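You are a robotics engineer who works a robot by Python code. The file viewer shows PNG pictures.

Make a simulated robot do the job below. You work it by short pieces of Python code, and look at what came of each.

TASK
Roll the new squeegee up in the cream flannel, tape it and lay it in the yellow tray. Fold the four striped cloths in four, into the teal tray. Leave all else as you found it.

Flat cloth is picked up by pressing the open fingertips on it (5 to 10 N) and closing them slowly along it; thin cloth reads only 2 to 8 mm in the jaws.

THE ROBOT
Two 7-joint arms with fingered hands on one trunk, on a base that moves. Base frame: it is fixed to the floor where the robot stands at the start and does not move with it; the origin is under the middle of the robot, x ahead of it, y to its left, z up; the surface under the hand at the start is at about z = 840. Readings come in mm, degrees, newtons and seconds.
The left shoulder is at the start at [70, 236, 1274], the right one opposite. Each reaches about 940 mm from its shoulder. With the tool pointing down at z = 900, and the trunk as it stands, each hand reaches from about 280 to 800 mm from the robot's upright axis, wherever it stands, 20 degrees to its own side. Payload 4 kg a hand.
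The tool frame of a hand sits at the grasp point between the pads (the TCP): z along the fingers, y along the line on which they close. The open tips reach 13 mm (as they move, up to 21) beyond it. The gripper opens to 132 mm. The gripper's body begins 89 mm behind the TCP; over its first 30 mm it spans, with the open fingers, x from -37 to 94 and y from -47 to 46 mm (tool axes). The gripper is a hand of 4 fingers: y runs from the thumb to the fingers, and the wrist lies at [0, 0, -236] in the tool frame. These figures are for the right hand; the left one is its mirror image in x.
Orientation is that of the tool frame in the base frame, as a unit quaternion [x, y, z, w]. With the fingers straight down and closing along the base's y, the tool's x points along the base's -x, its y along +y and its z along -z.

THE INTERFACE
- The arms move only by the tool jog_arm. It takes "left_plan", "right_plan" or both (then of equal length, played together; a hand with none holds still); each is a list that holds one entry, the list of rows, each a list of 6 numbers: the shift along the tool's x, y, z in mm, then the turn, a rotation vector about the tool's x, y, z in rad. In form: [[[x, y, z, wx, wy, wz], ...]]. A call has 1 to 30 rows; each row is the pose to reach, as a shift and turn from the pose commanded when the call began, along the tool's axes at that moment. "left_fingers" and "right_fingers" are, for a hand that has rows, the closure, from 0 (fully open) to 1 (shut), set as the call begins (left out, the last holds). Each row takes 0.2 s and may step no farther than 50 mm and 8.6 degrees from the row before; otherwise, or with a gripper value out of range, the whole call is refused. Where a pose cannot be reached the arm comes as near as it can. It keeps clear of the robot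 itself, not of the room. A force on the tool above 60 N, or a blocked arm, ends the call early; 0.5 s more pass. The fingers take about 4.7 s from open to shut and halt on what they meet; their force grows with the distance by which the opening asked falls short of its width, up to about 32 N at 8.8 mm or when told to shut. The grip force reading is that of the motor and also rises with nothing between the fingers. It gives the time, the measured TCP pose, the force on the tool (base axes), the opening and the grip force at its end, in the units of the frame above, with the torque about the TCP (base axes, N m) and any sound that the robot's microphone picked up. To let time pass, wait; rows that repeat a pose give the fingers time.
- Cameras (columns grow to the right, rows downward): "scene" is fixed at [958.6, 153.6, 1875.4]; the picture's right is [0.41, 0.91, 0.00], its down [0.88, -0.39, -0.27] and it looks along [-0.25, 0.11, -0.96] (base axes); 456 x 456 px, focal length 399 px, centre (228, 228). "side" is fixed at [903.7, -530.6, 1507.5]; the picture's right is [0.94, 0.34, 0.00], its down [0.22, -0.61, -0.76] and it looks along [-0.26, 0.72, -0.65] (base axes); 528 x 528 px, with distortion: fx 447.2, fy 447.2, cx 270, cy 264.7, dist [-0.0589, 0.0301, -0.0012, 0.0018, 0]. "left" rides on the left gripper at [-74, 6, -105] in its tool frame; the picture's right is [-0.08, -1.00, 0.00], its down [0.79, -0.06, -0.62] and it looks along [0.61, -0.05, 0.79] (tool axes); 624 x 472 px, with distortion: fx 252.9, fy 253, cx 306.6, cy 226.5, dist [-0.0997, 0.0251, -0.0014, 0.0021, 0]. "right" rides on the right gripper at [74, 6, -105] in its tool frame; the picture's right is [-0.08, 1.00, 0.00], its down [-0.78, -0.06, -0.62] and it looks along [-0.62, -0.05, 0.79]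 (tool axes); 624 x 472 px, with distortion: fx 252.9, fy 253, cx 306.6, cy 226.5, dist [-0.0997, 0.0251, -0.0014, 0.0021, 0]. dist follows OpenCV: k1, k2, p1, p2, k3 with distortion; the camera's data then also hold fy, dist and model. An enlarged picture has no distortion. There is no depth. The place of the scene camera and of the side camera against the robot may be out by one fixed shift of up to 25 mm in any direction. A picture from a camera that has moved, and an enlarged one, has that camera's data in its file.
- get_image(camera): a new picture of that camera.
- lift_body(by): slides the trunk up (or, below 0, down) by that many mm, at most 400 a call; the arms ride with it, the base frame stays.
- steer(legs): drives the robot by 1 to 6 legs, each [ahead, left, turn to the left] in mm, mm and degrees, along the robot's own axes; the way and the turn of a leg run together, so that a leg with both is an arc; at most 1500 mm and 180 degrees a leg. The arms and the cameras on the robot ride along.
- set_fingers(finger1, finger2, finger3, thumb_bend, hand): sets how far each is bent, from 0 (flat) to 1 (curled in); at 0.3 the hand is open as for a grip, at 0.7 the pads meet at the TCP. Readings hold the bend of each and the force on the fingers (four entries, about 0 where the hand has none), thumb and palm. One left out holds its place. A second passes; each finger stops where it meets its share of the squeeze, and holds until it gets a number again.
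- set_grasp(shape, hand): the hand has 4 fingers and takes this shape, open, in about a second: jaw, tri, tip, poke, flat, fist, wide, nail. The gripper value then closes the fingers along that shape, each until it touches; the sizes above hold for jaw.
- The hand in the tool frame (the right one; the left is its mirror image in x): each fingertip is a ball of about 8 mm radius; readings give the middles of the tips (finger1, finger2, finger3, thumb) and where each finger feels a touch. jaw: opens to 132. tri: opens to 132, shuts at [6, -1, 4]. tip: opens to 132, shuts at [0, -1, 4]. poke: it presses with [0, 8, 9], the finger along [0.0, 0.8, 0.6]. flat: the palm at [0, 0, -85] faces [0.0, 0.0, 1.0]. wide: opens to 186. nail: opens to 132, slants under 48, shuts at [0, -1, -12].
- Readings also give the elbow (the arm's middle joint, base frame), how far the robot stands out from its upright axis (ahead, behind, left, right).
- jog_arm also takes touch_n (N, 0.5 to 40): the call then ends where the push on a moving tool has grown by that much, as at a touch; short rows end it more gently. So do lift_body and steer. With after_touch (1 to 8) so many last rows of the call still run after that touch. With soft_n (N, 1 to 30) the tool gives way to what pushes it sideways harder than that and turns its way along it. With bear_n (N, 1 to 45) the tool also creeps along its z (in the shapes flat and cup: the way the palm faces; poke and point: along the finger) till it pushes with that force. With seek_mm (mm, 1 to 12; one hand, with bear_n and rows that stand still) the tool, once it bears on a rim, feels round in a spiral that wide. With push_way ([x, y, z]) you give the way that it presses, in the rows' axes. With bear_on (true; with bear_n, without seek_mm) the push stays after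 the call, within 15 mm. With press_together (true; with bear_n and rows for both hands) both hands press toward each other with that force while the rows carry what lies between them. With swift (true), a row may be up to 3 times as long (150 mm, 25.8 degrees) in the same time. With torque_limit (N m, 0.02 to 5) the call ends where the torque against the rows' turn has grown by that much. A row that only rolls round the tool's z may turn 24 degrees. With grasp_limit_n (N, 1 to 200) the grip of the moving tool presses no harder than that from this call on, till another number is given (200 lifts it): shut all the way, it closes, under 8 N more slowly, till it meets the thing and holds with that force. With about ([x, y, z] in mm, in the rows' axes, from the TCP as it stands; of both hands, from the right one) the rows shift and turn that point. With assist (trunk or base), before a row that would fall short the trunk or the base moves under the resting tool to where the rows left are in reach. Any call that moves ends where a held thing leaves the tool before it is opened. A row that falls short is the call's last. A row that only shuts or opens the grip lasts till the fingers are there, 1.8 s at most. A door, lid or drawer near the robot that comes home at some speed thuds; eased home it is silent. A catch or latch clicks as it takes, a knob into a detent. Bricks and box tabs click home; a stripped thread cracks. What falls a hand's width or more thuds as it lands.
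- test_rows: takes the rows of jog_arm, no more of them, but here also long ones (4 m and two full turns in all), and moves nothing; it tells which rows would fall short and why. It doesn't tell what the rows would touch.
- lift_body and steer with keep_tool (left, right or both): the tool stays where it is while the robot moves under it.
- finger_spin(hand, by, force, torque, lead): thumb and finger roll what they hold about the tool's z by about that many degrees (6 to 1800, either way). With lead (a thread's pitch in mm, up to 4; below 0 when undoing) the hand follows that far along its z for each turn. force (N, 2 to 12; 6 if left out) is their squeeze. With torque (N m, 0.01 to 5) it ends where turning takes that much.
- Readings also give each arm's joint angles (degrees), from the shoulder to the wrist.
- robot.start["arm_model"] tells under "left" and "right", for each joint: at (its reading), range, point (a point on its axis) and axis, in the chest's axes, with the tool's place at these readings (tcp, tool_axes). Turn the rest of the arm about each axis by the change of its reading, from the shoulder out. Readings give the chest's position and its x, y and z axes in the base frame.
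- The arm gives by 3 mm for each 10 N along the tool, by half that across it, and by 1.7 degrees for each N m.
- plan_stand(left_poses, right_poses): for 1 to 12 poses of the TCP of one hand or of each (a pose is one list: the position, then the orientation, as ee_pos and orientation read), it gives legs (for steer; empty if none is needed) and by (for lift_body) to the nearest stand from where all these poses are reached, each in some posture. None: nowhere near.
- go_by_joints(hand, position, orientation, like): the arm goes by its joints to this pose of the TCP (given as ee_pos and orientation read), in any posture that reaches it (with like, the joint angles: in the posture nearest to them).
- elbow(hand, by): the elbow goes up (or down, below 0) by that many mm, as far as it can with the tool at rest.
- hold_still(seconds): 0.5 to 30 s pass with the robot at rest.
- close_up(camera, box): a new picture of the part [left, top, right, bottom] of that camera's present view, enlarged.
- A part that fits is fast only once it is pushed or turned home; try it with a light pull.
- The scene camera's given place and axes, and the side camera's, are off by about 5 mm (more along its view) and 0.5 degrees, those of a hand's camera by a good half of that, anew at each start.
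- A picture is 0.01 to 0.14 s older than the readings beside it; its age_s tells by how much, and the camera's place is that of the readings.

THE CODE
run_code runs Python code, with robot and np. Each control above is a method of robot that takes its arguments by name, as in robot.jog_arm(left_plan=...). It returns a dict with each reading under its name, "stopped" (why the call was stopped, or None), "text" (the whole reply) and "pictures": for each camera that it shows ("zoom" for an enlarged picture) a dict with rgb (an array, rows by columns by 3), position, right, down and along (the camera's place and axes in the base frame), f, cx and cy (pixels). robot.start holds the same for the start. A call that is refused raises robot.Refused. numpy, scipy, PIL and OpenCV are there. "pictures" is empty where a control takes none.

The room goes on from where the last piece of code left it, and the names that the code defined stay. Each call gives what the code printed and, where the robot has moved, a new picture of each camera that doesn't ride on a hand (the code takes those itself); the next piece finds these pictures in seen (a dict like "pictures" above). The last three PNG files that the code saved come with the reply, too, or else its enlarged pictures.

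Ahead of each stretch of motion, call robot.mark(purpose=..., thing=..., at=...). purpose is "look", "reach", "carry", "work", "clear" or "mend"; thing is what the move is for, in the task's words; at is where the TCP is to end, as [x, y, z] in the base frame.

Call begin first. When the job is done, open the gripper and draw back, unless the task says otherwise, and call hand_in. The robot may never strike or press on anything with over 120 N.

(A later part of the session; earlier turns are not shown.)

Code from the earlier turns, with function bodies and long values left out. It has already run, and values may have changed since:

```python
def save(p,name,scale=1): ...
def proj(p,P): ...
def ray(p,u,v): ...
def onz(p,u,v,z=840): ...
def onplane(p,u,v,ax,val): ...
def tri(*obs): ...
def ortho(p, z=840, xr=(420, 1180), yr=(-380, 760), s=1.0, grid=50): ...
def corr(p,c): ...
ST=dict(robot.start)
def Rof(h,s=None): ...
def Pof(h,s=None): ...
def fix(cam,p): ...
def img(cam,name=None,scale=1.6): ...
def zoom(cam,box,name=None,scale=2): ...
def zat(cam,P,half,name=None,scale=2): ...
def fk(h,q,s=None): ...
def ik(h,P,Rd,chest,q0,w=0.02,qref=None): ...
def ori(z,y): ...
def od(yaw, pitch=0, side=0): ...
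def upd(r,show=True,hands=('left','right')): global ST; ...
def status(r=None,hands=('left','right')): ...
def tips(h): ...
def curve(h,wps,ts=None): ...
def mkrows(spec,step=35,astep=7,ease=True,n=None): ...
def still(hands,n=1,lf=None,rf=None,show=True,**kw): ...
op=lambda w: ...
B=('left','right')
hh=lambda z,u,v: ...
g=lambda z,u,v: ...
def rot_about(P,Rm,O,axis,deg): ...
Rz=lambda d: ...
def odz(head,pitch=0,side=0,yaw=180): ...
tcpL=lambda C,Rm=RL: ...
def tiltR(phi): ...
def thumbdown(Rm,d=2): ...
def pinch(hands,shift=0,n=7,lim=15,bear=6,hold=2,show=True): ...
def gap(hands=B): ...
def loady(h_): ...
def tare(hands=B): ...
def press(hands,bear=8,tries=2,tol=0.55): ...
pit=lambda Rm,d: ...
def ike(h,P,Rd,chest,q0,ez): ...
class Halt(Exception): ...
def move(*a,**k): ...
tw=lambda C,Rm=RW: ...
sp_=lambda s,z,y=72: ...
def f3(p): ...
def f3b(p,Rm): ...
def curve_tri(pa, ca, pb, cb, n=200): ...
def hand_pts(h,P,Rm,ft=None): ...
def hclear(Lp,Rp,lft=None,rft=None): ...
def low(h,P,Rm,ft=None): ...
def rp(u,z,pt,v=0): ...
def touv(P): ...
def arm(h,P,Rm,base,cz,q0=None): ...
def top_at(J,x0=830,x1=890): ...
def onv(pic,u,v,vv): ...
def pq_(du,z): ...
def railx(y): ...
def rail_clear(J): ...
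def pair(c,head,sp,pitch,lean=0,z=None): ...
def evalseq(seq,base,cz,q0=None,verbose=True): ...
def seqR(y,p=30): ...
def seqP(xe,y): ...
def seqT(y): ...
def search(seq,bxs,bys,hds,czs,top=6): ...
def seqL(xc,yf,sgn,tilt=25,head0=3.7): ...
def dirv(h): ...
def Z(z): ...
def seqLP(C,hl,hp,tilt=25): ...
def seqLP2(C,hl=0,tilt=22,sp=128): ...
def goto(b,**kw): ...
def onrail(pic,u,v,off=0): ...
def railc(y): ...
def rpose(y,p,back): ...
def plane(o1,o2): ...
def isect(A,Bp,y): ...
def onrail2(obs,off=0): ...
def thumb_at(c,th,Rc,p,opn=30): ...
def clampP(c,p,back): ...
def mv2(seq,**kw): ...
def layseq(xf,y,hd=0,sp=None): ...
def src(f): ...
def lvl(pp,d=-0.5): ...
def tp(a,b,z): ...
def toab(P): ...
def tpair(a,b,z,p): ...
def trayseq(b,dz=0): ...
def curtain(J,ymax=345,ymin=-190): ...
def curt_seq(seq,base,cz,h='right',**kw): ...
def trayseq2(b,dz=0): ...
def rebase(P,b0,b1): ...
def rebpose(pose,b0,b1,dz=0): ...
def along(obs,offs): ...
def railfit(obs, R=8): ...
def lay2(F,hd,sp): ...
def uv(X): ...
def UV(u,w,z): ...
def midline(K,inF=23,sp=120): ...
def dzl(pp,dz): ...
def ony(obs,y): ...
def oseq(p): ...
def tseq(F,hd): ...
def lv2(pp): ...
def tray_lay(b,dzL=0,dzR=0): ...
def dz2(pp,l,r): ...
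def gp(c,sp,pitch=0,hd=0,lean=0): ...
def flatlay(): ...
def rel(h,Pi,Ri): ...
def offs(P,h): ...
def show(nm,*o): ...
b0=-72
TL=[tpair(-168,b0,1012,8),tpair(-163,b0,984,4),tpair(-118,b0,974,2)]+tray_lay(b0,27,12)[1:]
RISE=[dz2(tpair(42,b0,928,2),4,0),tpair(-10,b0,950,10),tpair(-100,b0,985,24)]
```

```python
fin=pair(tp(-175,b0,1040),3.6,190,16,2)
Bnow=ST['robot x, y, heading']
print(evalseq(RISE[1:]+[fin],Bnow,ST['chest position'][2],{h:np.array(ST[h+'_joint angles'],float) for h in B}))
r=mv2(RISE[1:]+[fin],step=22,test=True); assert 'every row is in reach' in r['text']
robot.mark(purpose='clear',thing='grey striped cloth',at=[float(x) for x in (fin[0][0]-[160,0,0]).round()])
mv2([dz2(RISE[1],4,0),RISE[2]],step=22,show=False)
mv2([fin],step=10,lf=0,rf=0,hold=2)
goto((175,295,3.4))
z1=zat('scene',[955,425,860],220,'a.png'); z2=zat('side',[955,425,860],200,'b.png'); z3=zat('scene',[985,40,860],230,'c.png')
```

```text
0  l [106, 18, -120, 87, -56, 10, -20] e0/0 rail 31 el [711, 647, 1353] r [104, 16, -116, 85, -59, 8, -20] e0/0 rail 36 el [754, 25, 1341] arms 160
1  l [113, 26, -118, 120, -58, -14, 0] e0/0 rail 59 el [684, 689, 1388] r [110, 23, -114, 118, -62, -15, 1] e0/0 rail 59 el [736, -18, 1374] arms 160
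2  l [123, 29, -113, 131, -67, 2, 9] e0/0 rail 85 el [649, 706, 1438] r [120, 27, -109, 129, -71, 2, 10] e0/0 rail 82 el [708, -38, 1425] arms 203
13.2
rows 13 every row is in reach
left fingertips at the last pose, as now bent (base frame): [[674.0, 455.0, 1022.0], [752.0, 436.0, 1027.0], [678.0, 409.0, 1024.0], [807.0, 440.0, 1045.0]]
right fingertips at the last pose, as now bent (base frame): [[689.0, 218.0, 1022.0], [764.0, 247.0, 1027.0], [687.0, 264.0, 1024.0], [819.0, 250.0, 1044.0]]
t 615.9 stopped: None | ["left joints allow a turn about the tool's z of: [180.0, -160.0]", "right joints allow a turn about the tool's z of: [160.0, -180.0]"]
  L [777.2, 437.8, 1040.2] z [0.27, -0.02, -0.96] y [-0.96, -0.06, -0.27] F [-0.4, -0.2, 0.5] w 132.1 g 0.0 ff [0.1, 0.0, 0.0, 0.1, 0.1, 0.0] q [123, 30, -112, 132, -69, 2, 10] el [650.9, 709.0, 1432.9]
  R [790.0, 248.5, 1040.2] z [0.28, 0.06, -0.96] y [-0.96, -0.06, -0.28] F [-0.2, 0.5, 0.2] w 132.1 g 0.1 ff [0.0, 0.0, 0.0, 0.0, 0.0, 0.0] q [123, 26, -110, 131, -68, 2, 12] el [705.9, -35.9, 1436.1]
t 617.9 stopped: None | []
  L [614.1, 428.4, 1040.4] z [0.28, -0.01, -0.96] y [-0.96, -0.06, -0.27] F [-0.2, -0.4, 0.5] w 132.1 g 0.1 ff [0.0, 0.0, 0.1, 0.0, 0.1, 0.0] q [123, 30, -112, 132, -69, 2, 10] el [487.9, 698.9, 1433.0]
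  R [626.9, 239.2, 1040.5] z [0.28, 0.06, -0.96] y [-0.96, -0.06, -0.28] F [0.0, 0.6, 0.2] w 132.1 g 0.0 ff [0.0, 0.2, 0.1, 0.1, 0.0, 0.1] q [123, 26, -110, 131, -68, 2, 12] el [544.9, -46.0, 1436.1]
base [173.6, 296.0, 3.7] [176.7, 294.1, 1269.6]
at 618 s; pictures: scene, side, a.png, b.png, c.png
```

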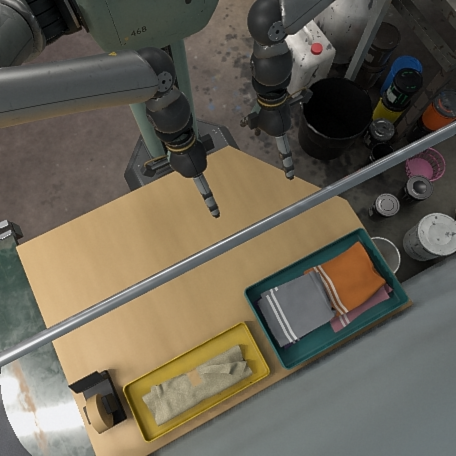

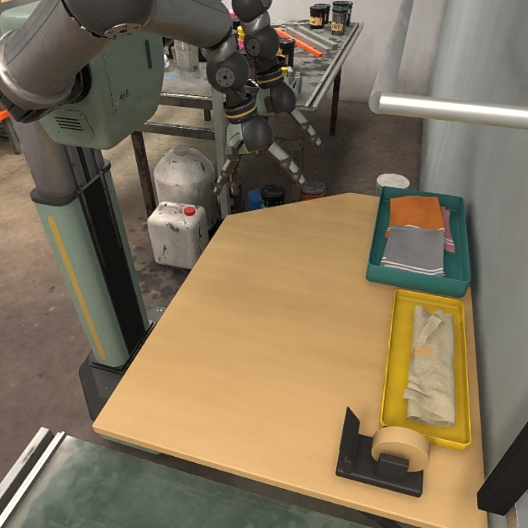

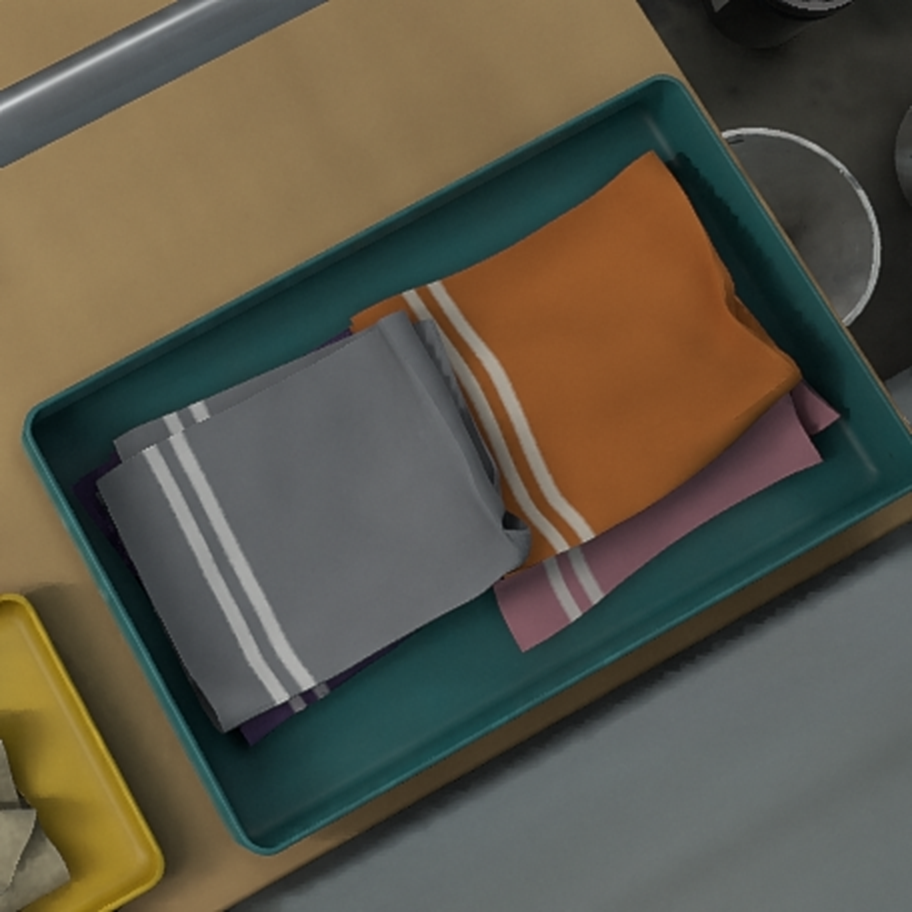

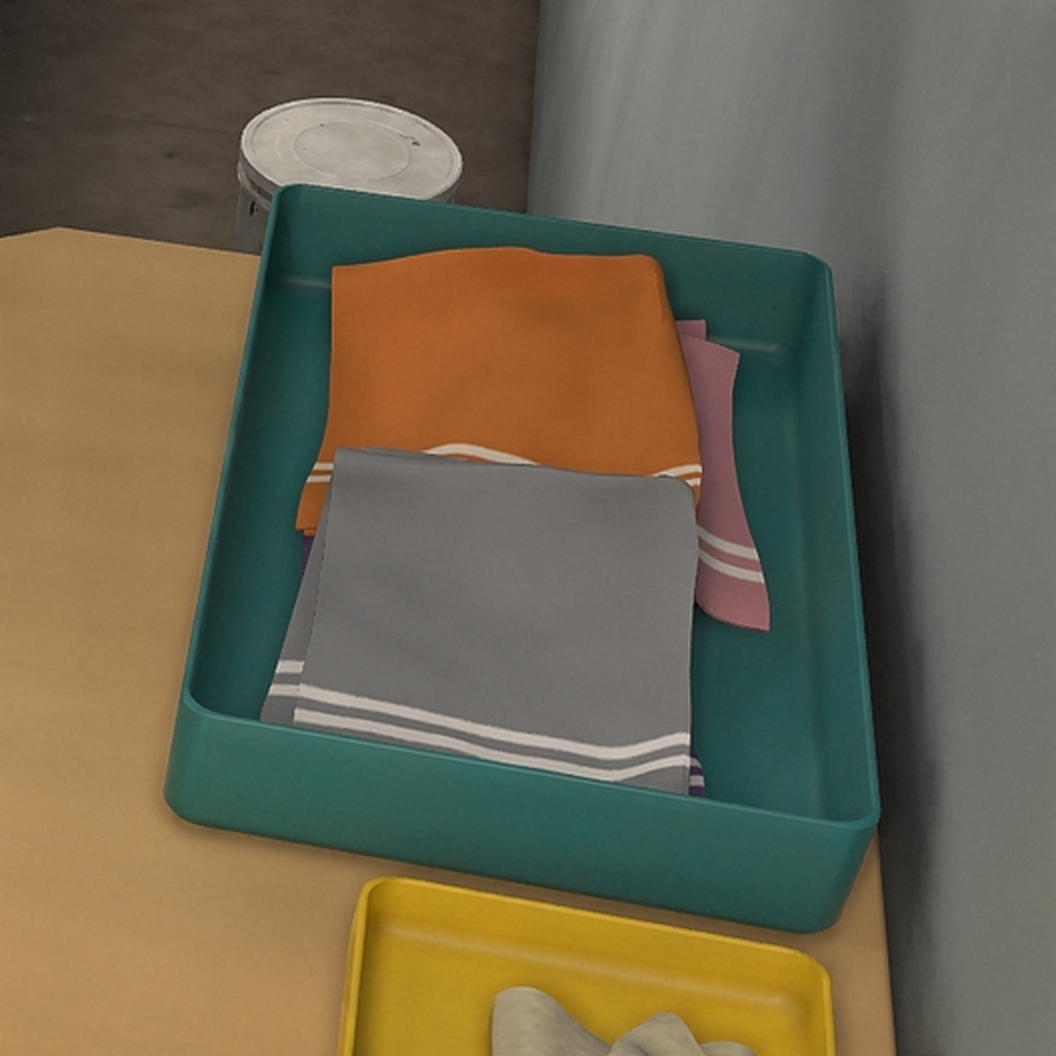

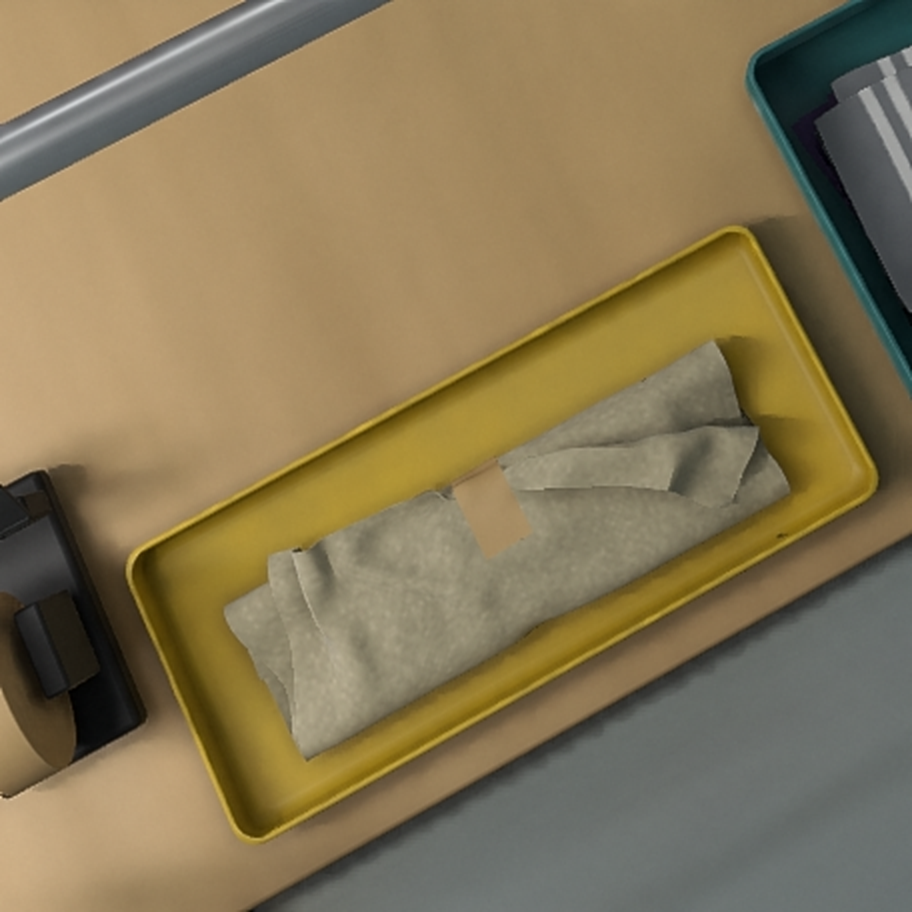

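```python
from PIL import Image
now=robot.get_image(camera='scene')['pictures']['scene']['rgb']; nows=robot.get_image(camera='side')['pictures']['side']['rgb']
sp_=robot.start['pictures']; print(list(sp_))
a=np.hstack([sp_['scene']['rgb'],now]); Image.fromarray(a).resize((a.shape[1]*2,a.shape[0]*2),Image.LANCZOS).save('a.png')
if 'side' in sp_:
    b=np.hstack([sp_['side']['rgb'],nows]); Image.fromarray(b).resize((int(b.shape[1]*1.7),int(b.shape[0]*1.7)),Image.LANCZOS).save('b.png')
z3=zat('side',[985,40,860],190,'c.png')
```

```text
['scene', 'right', 'left', 'side']
at 618 s; pictures: a.png, b.png, c.png
```

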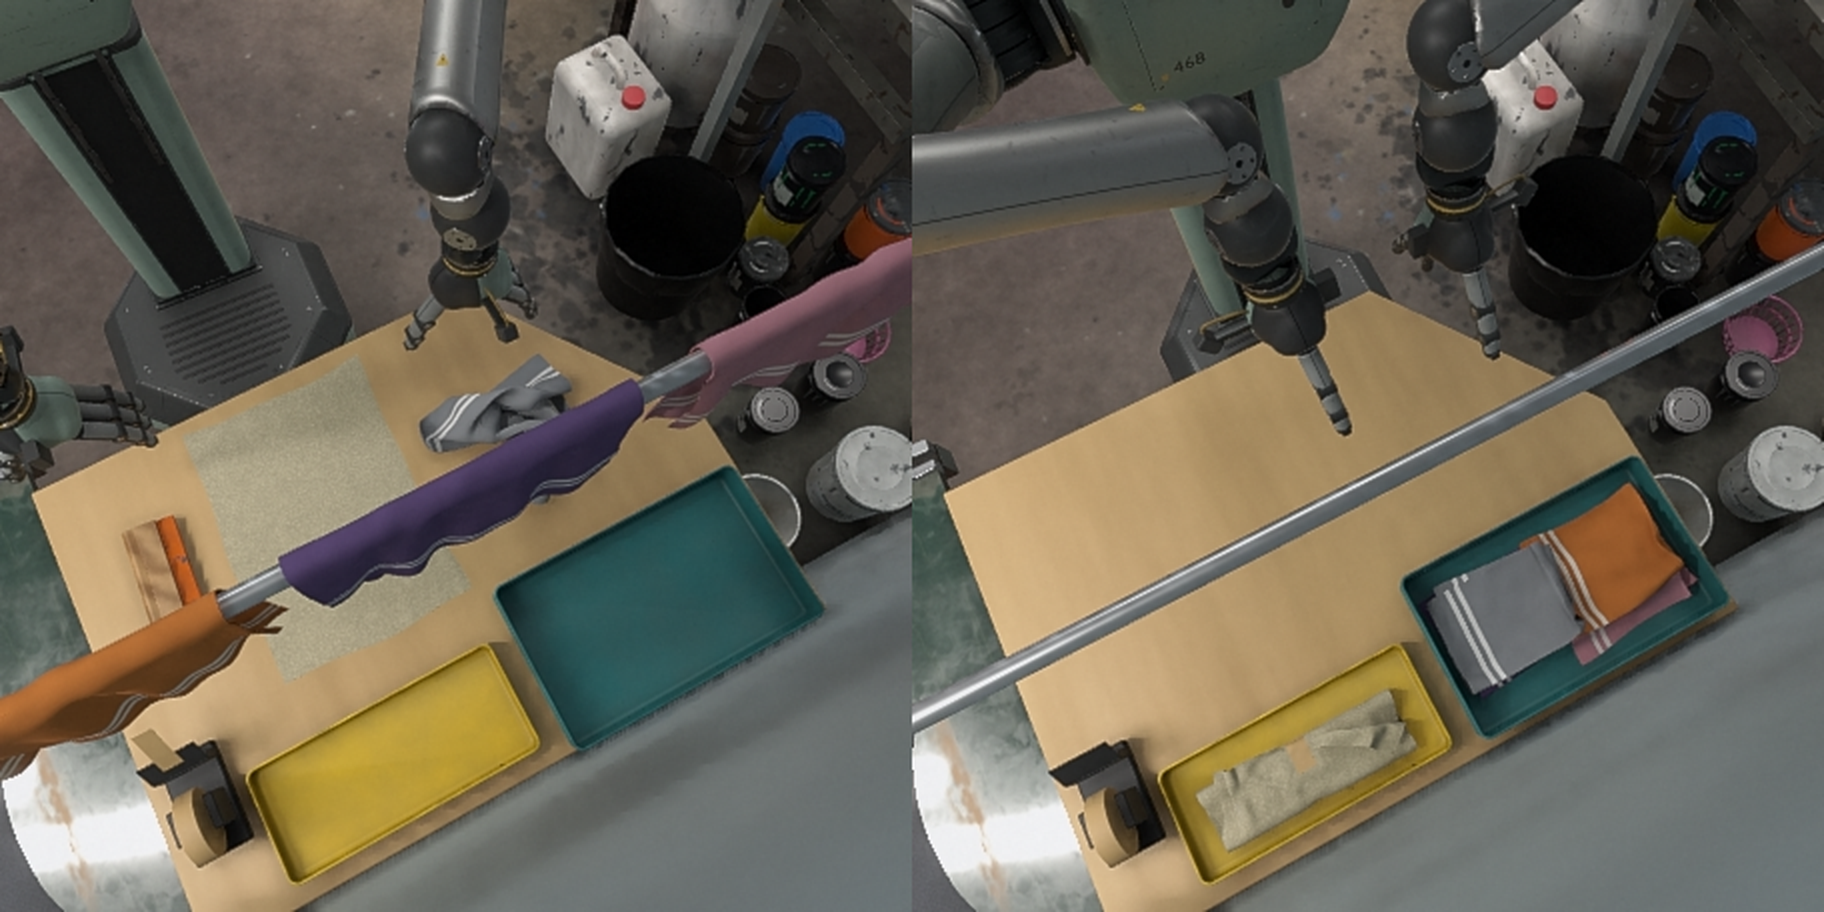

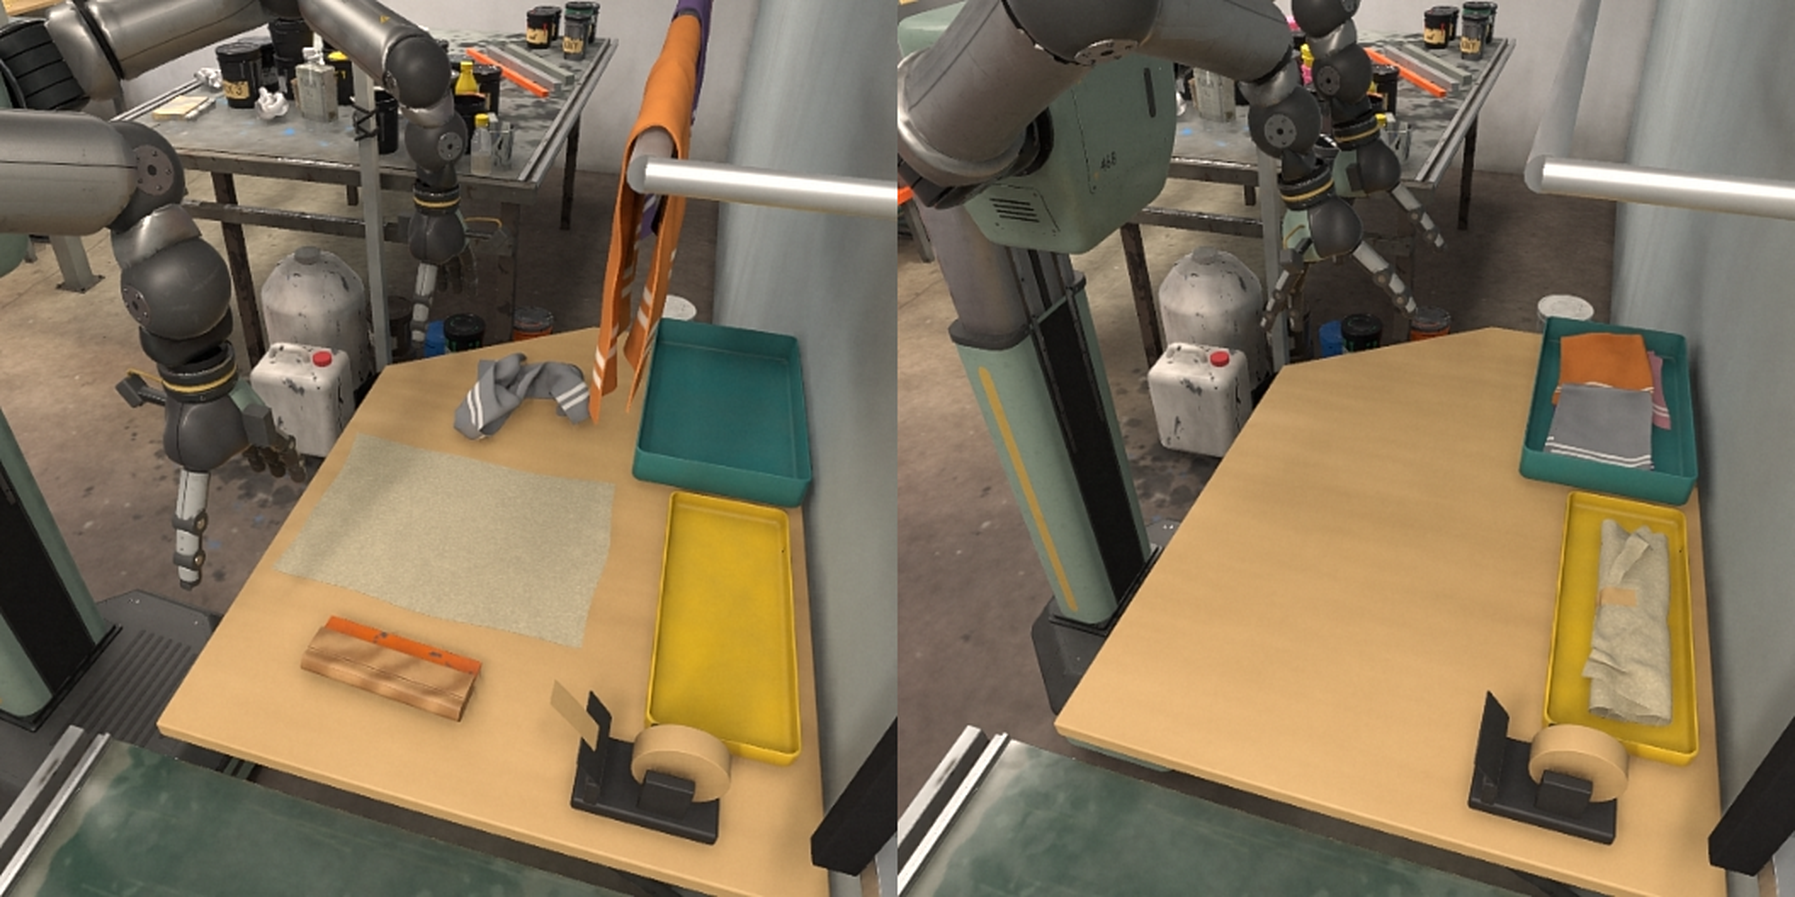

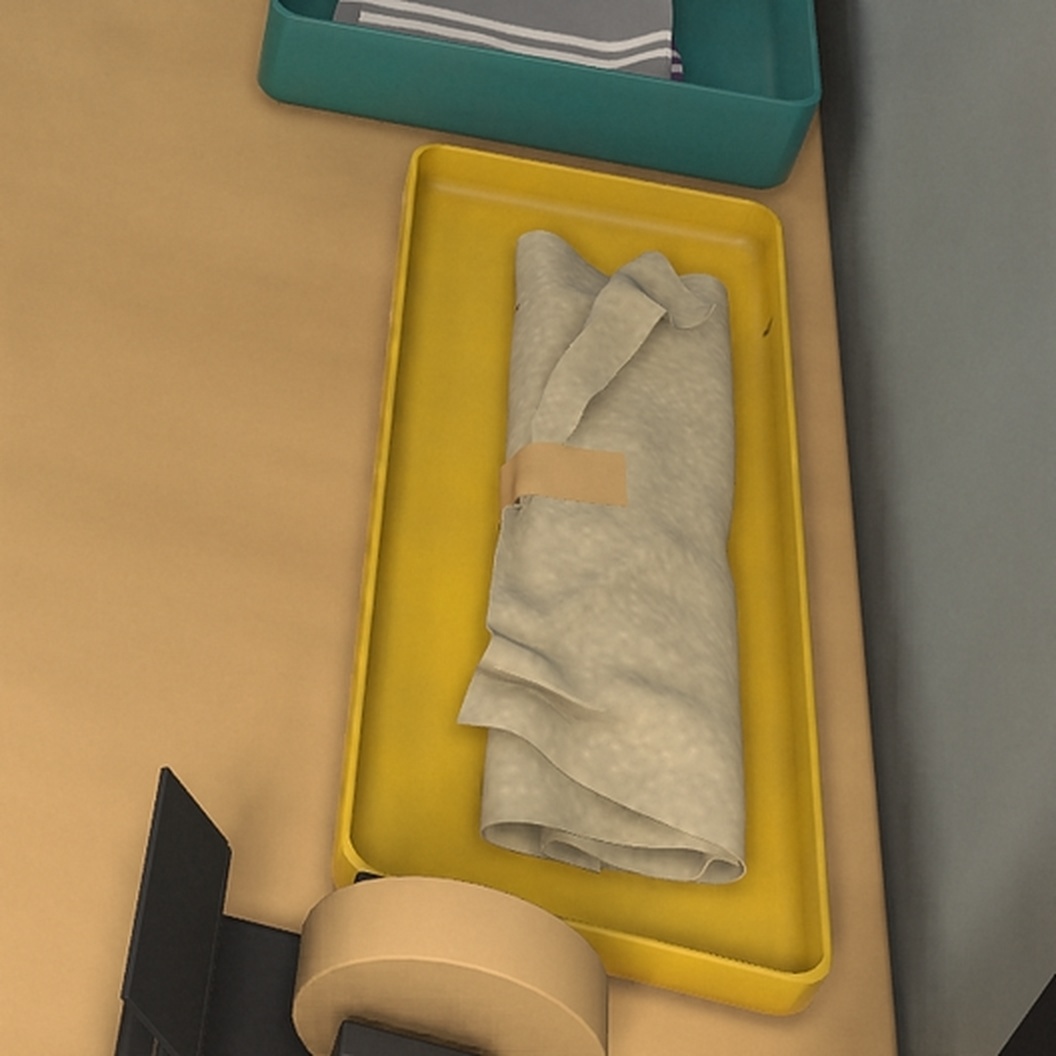

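Request:
hand_in()

```text
Handed in.
```

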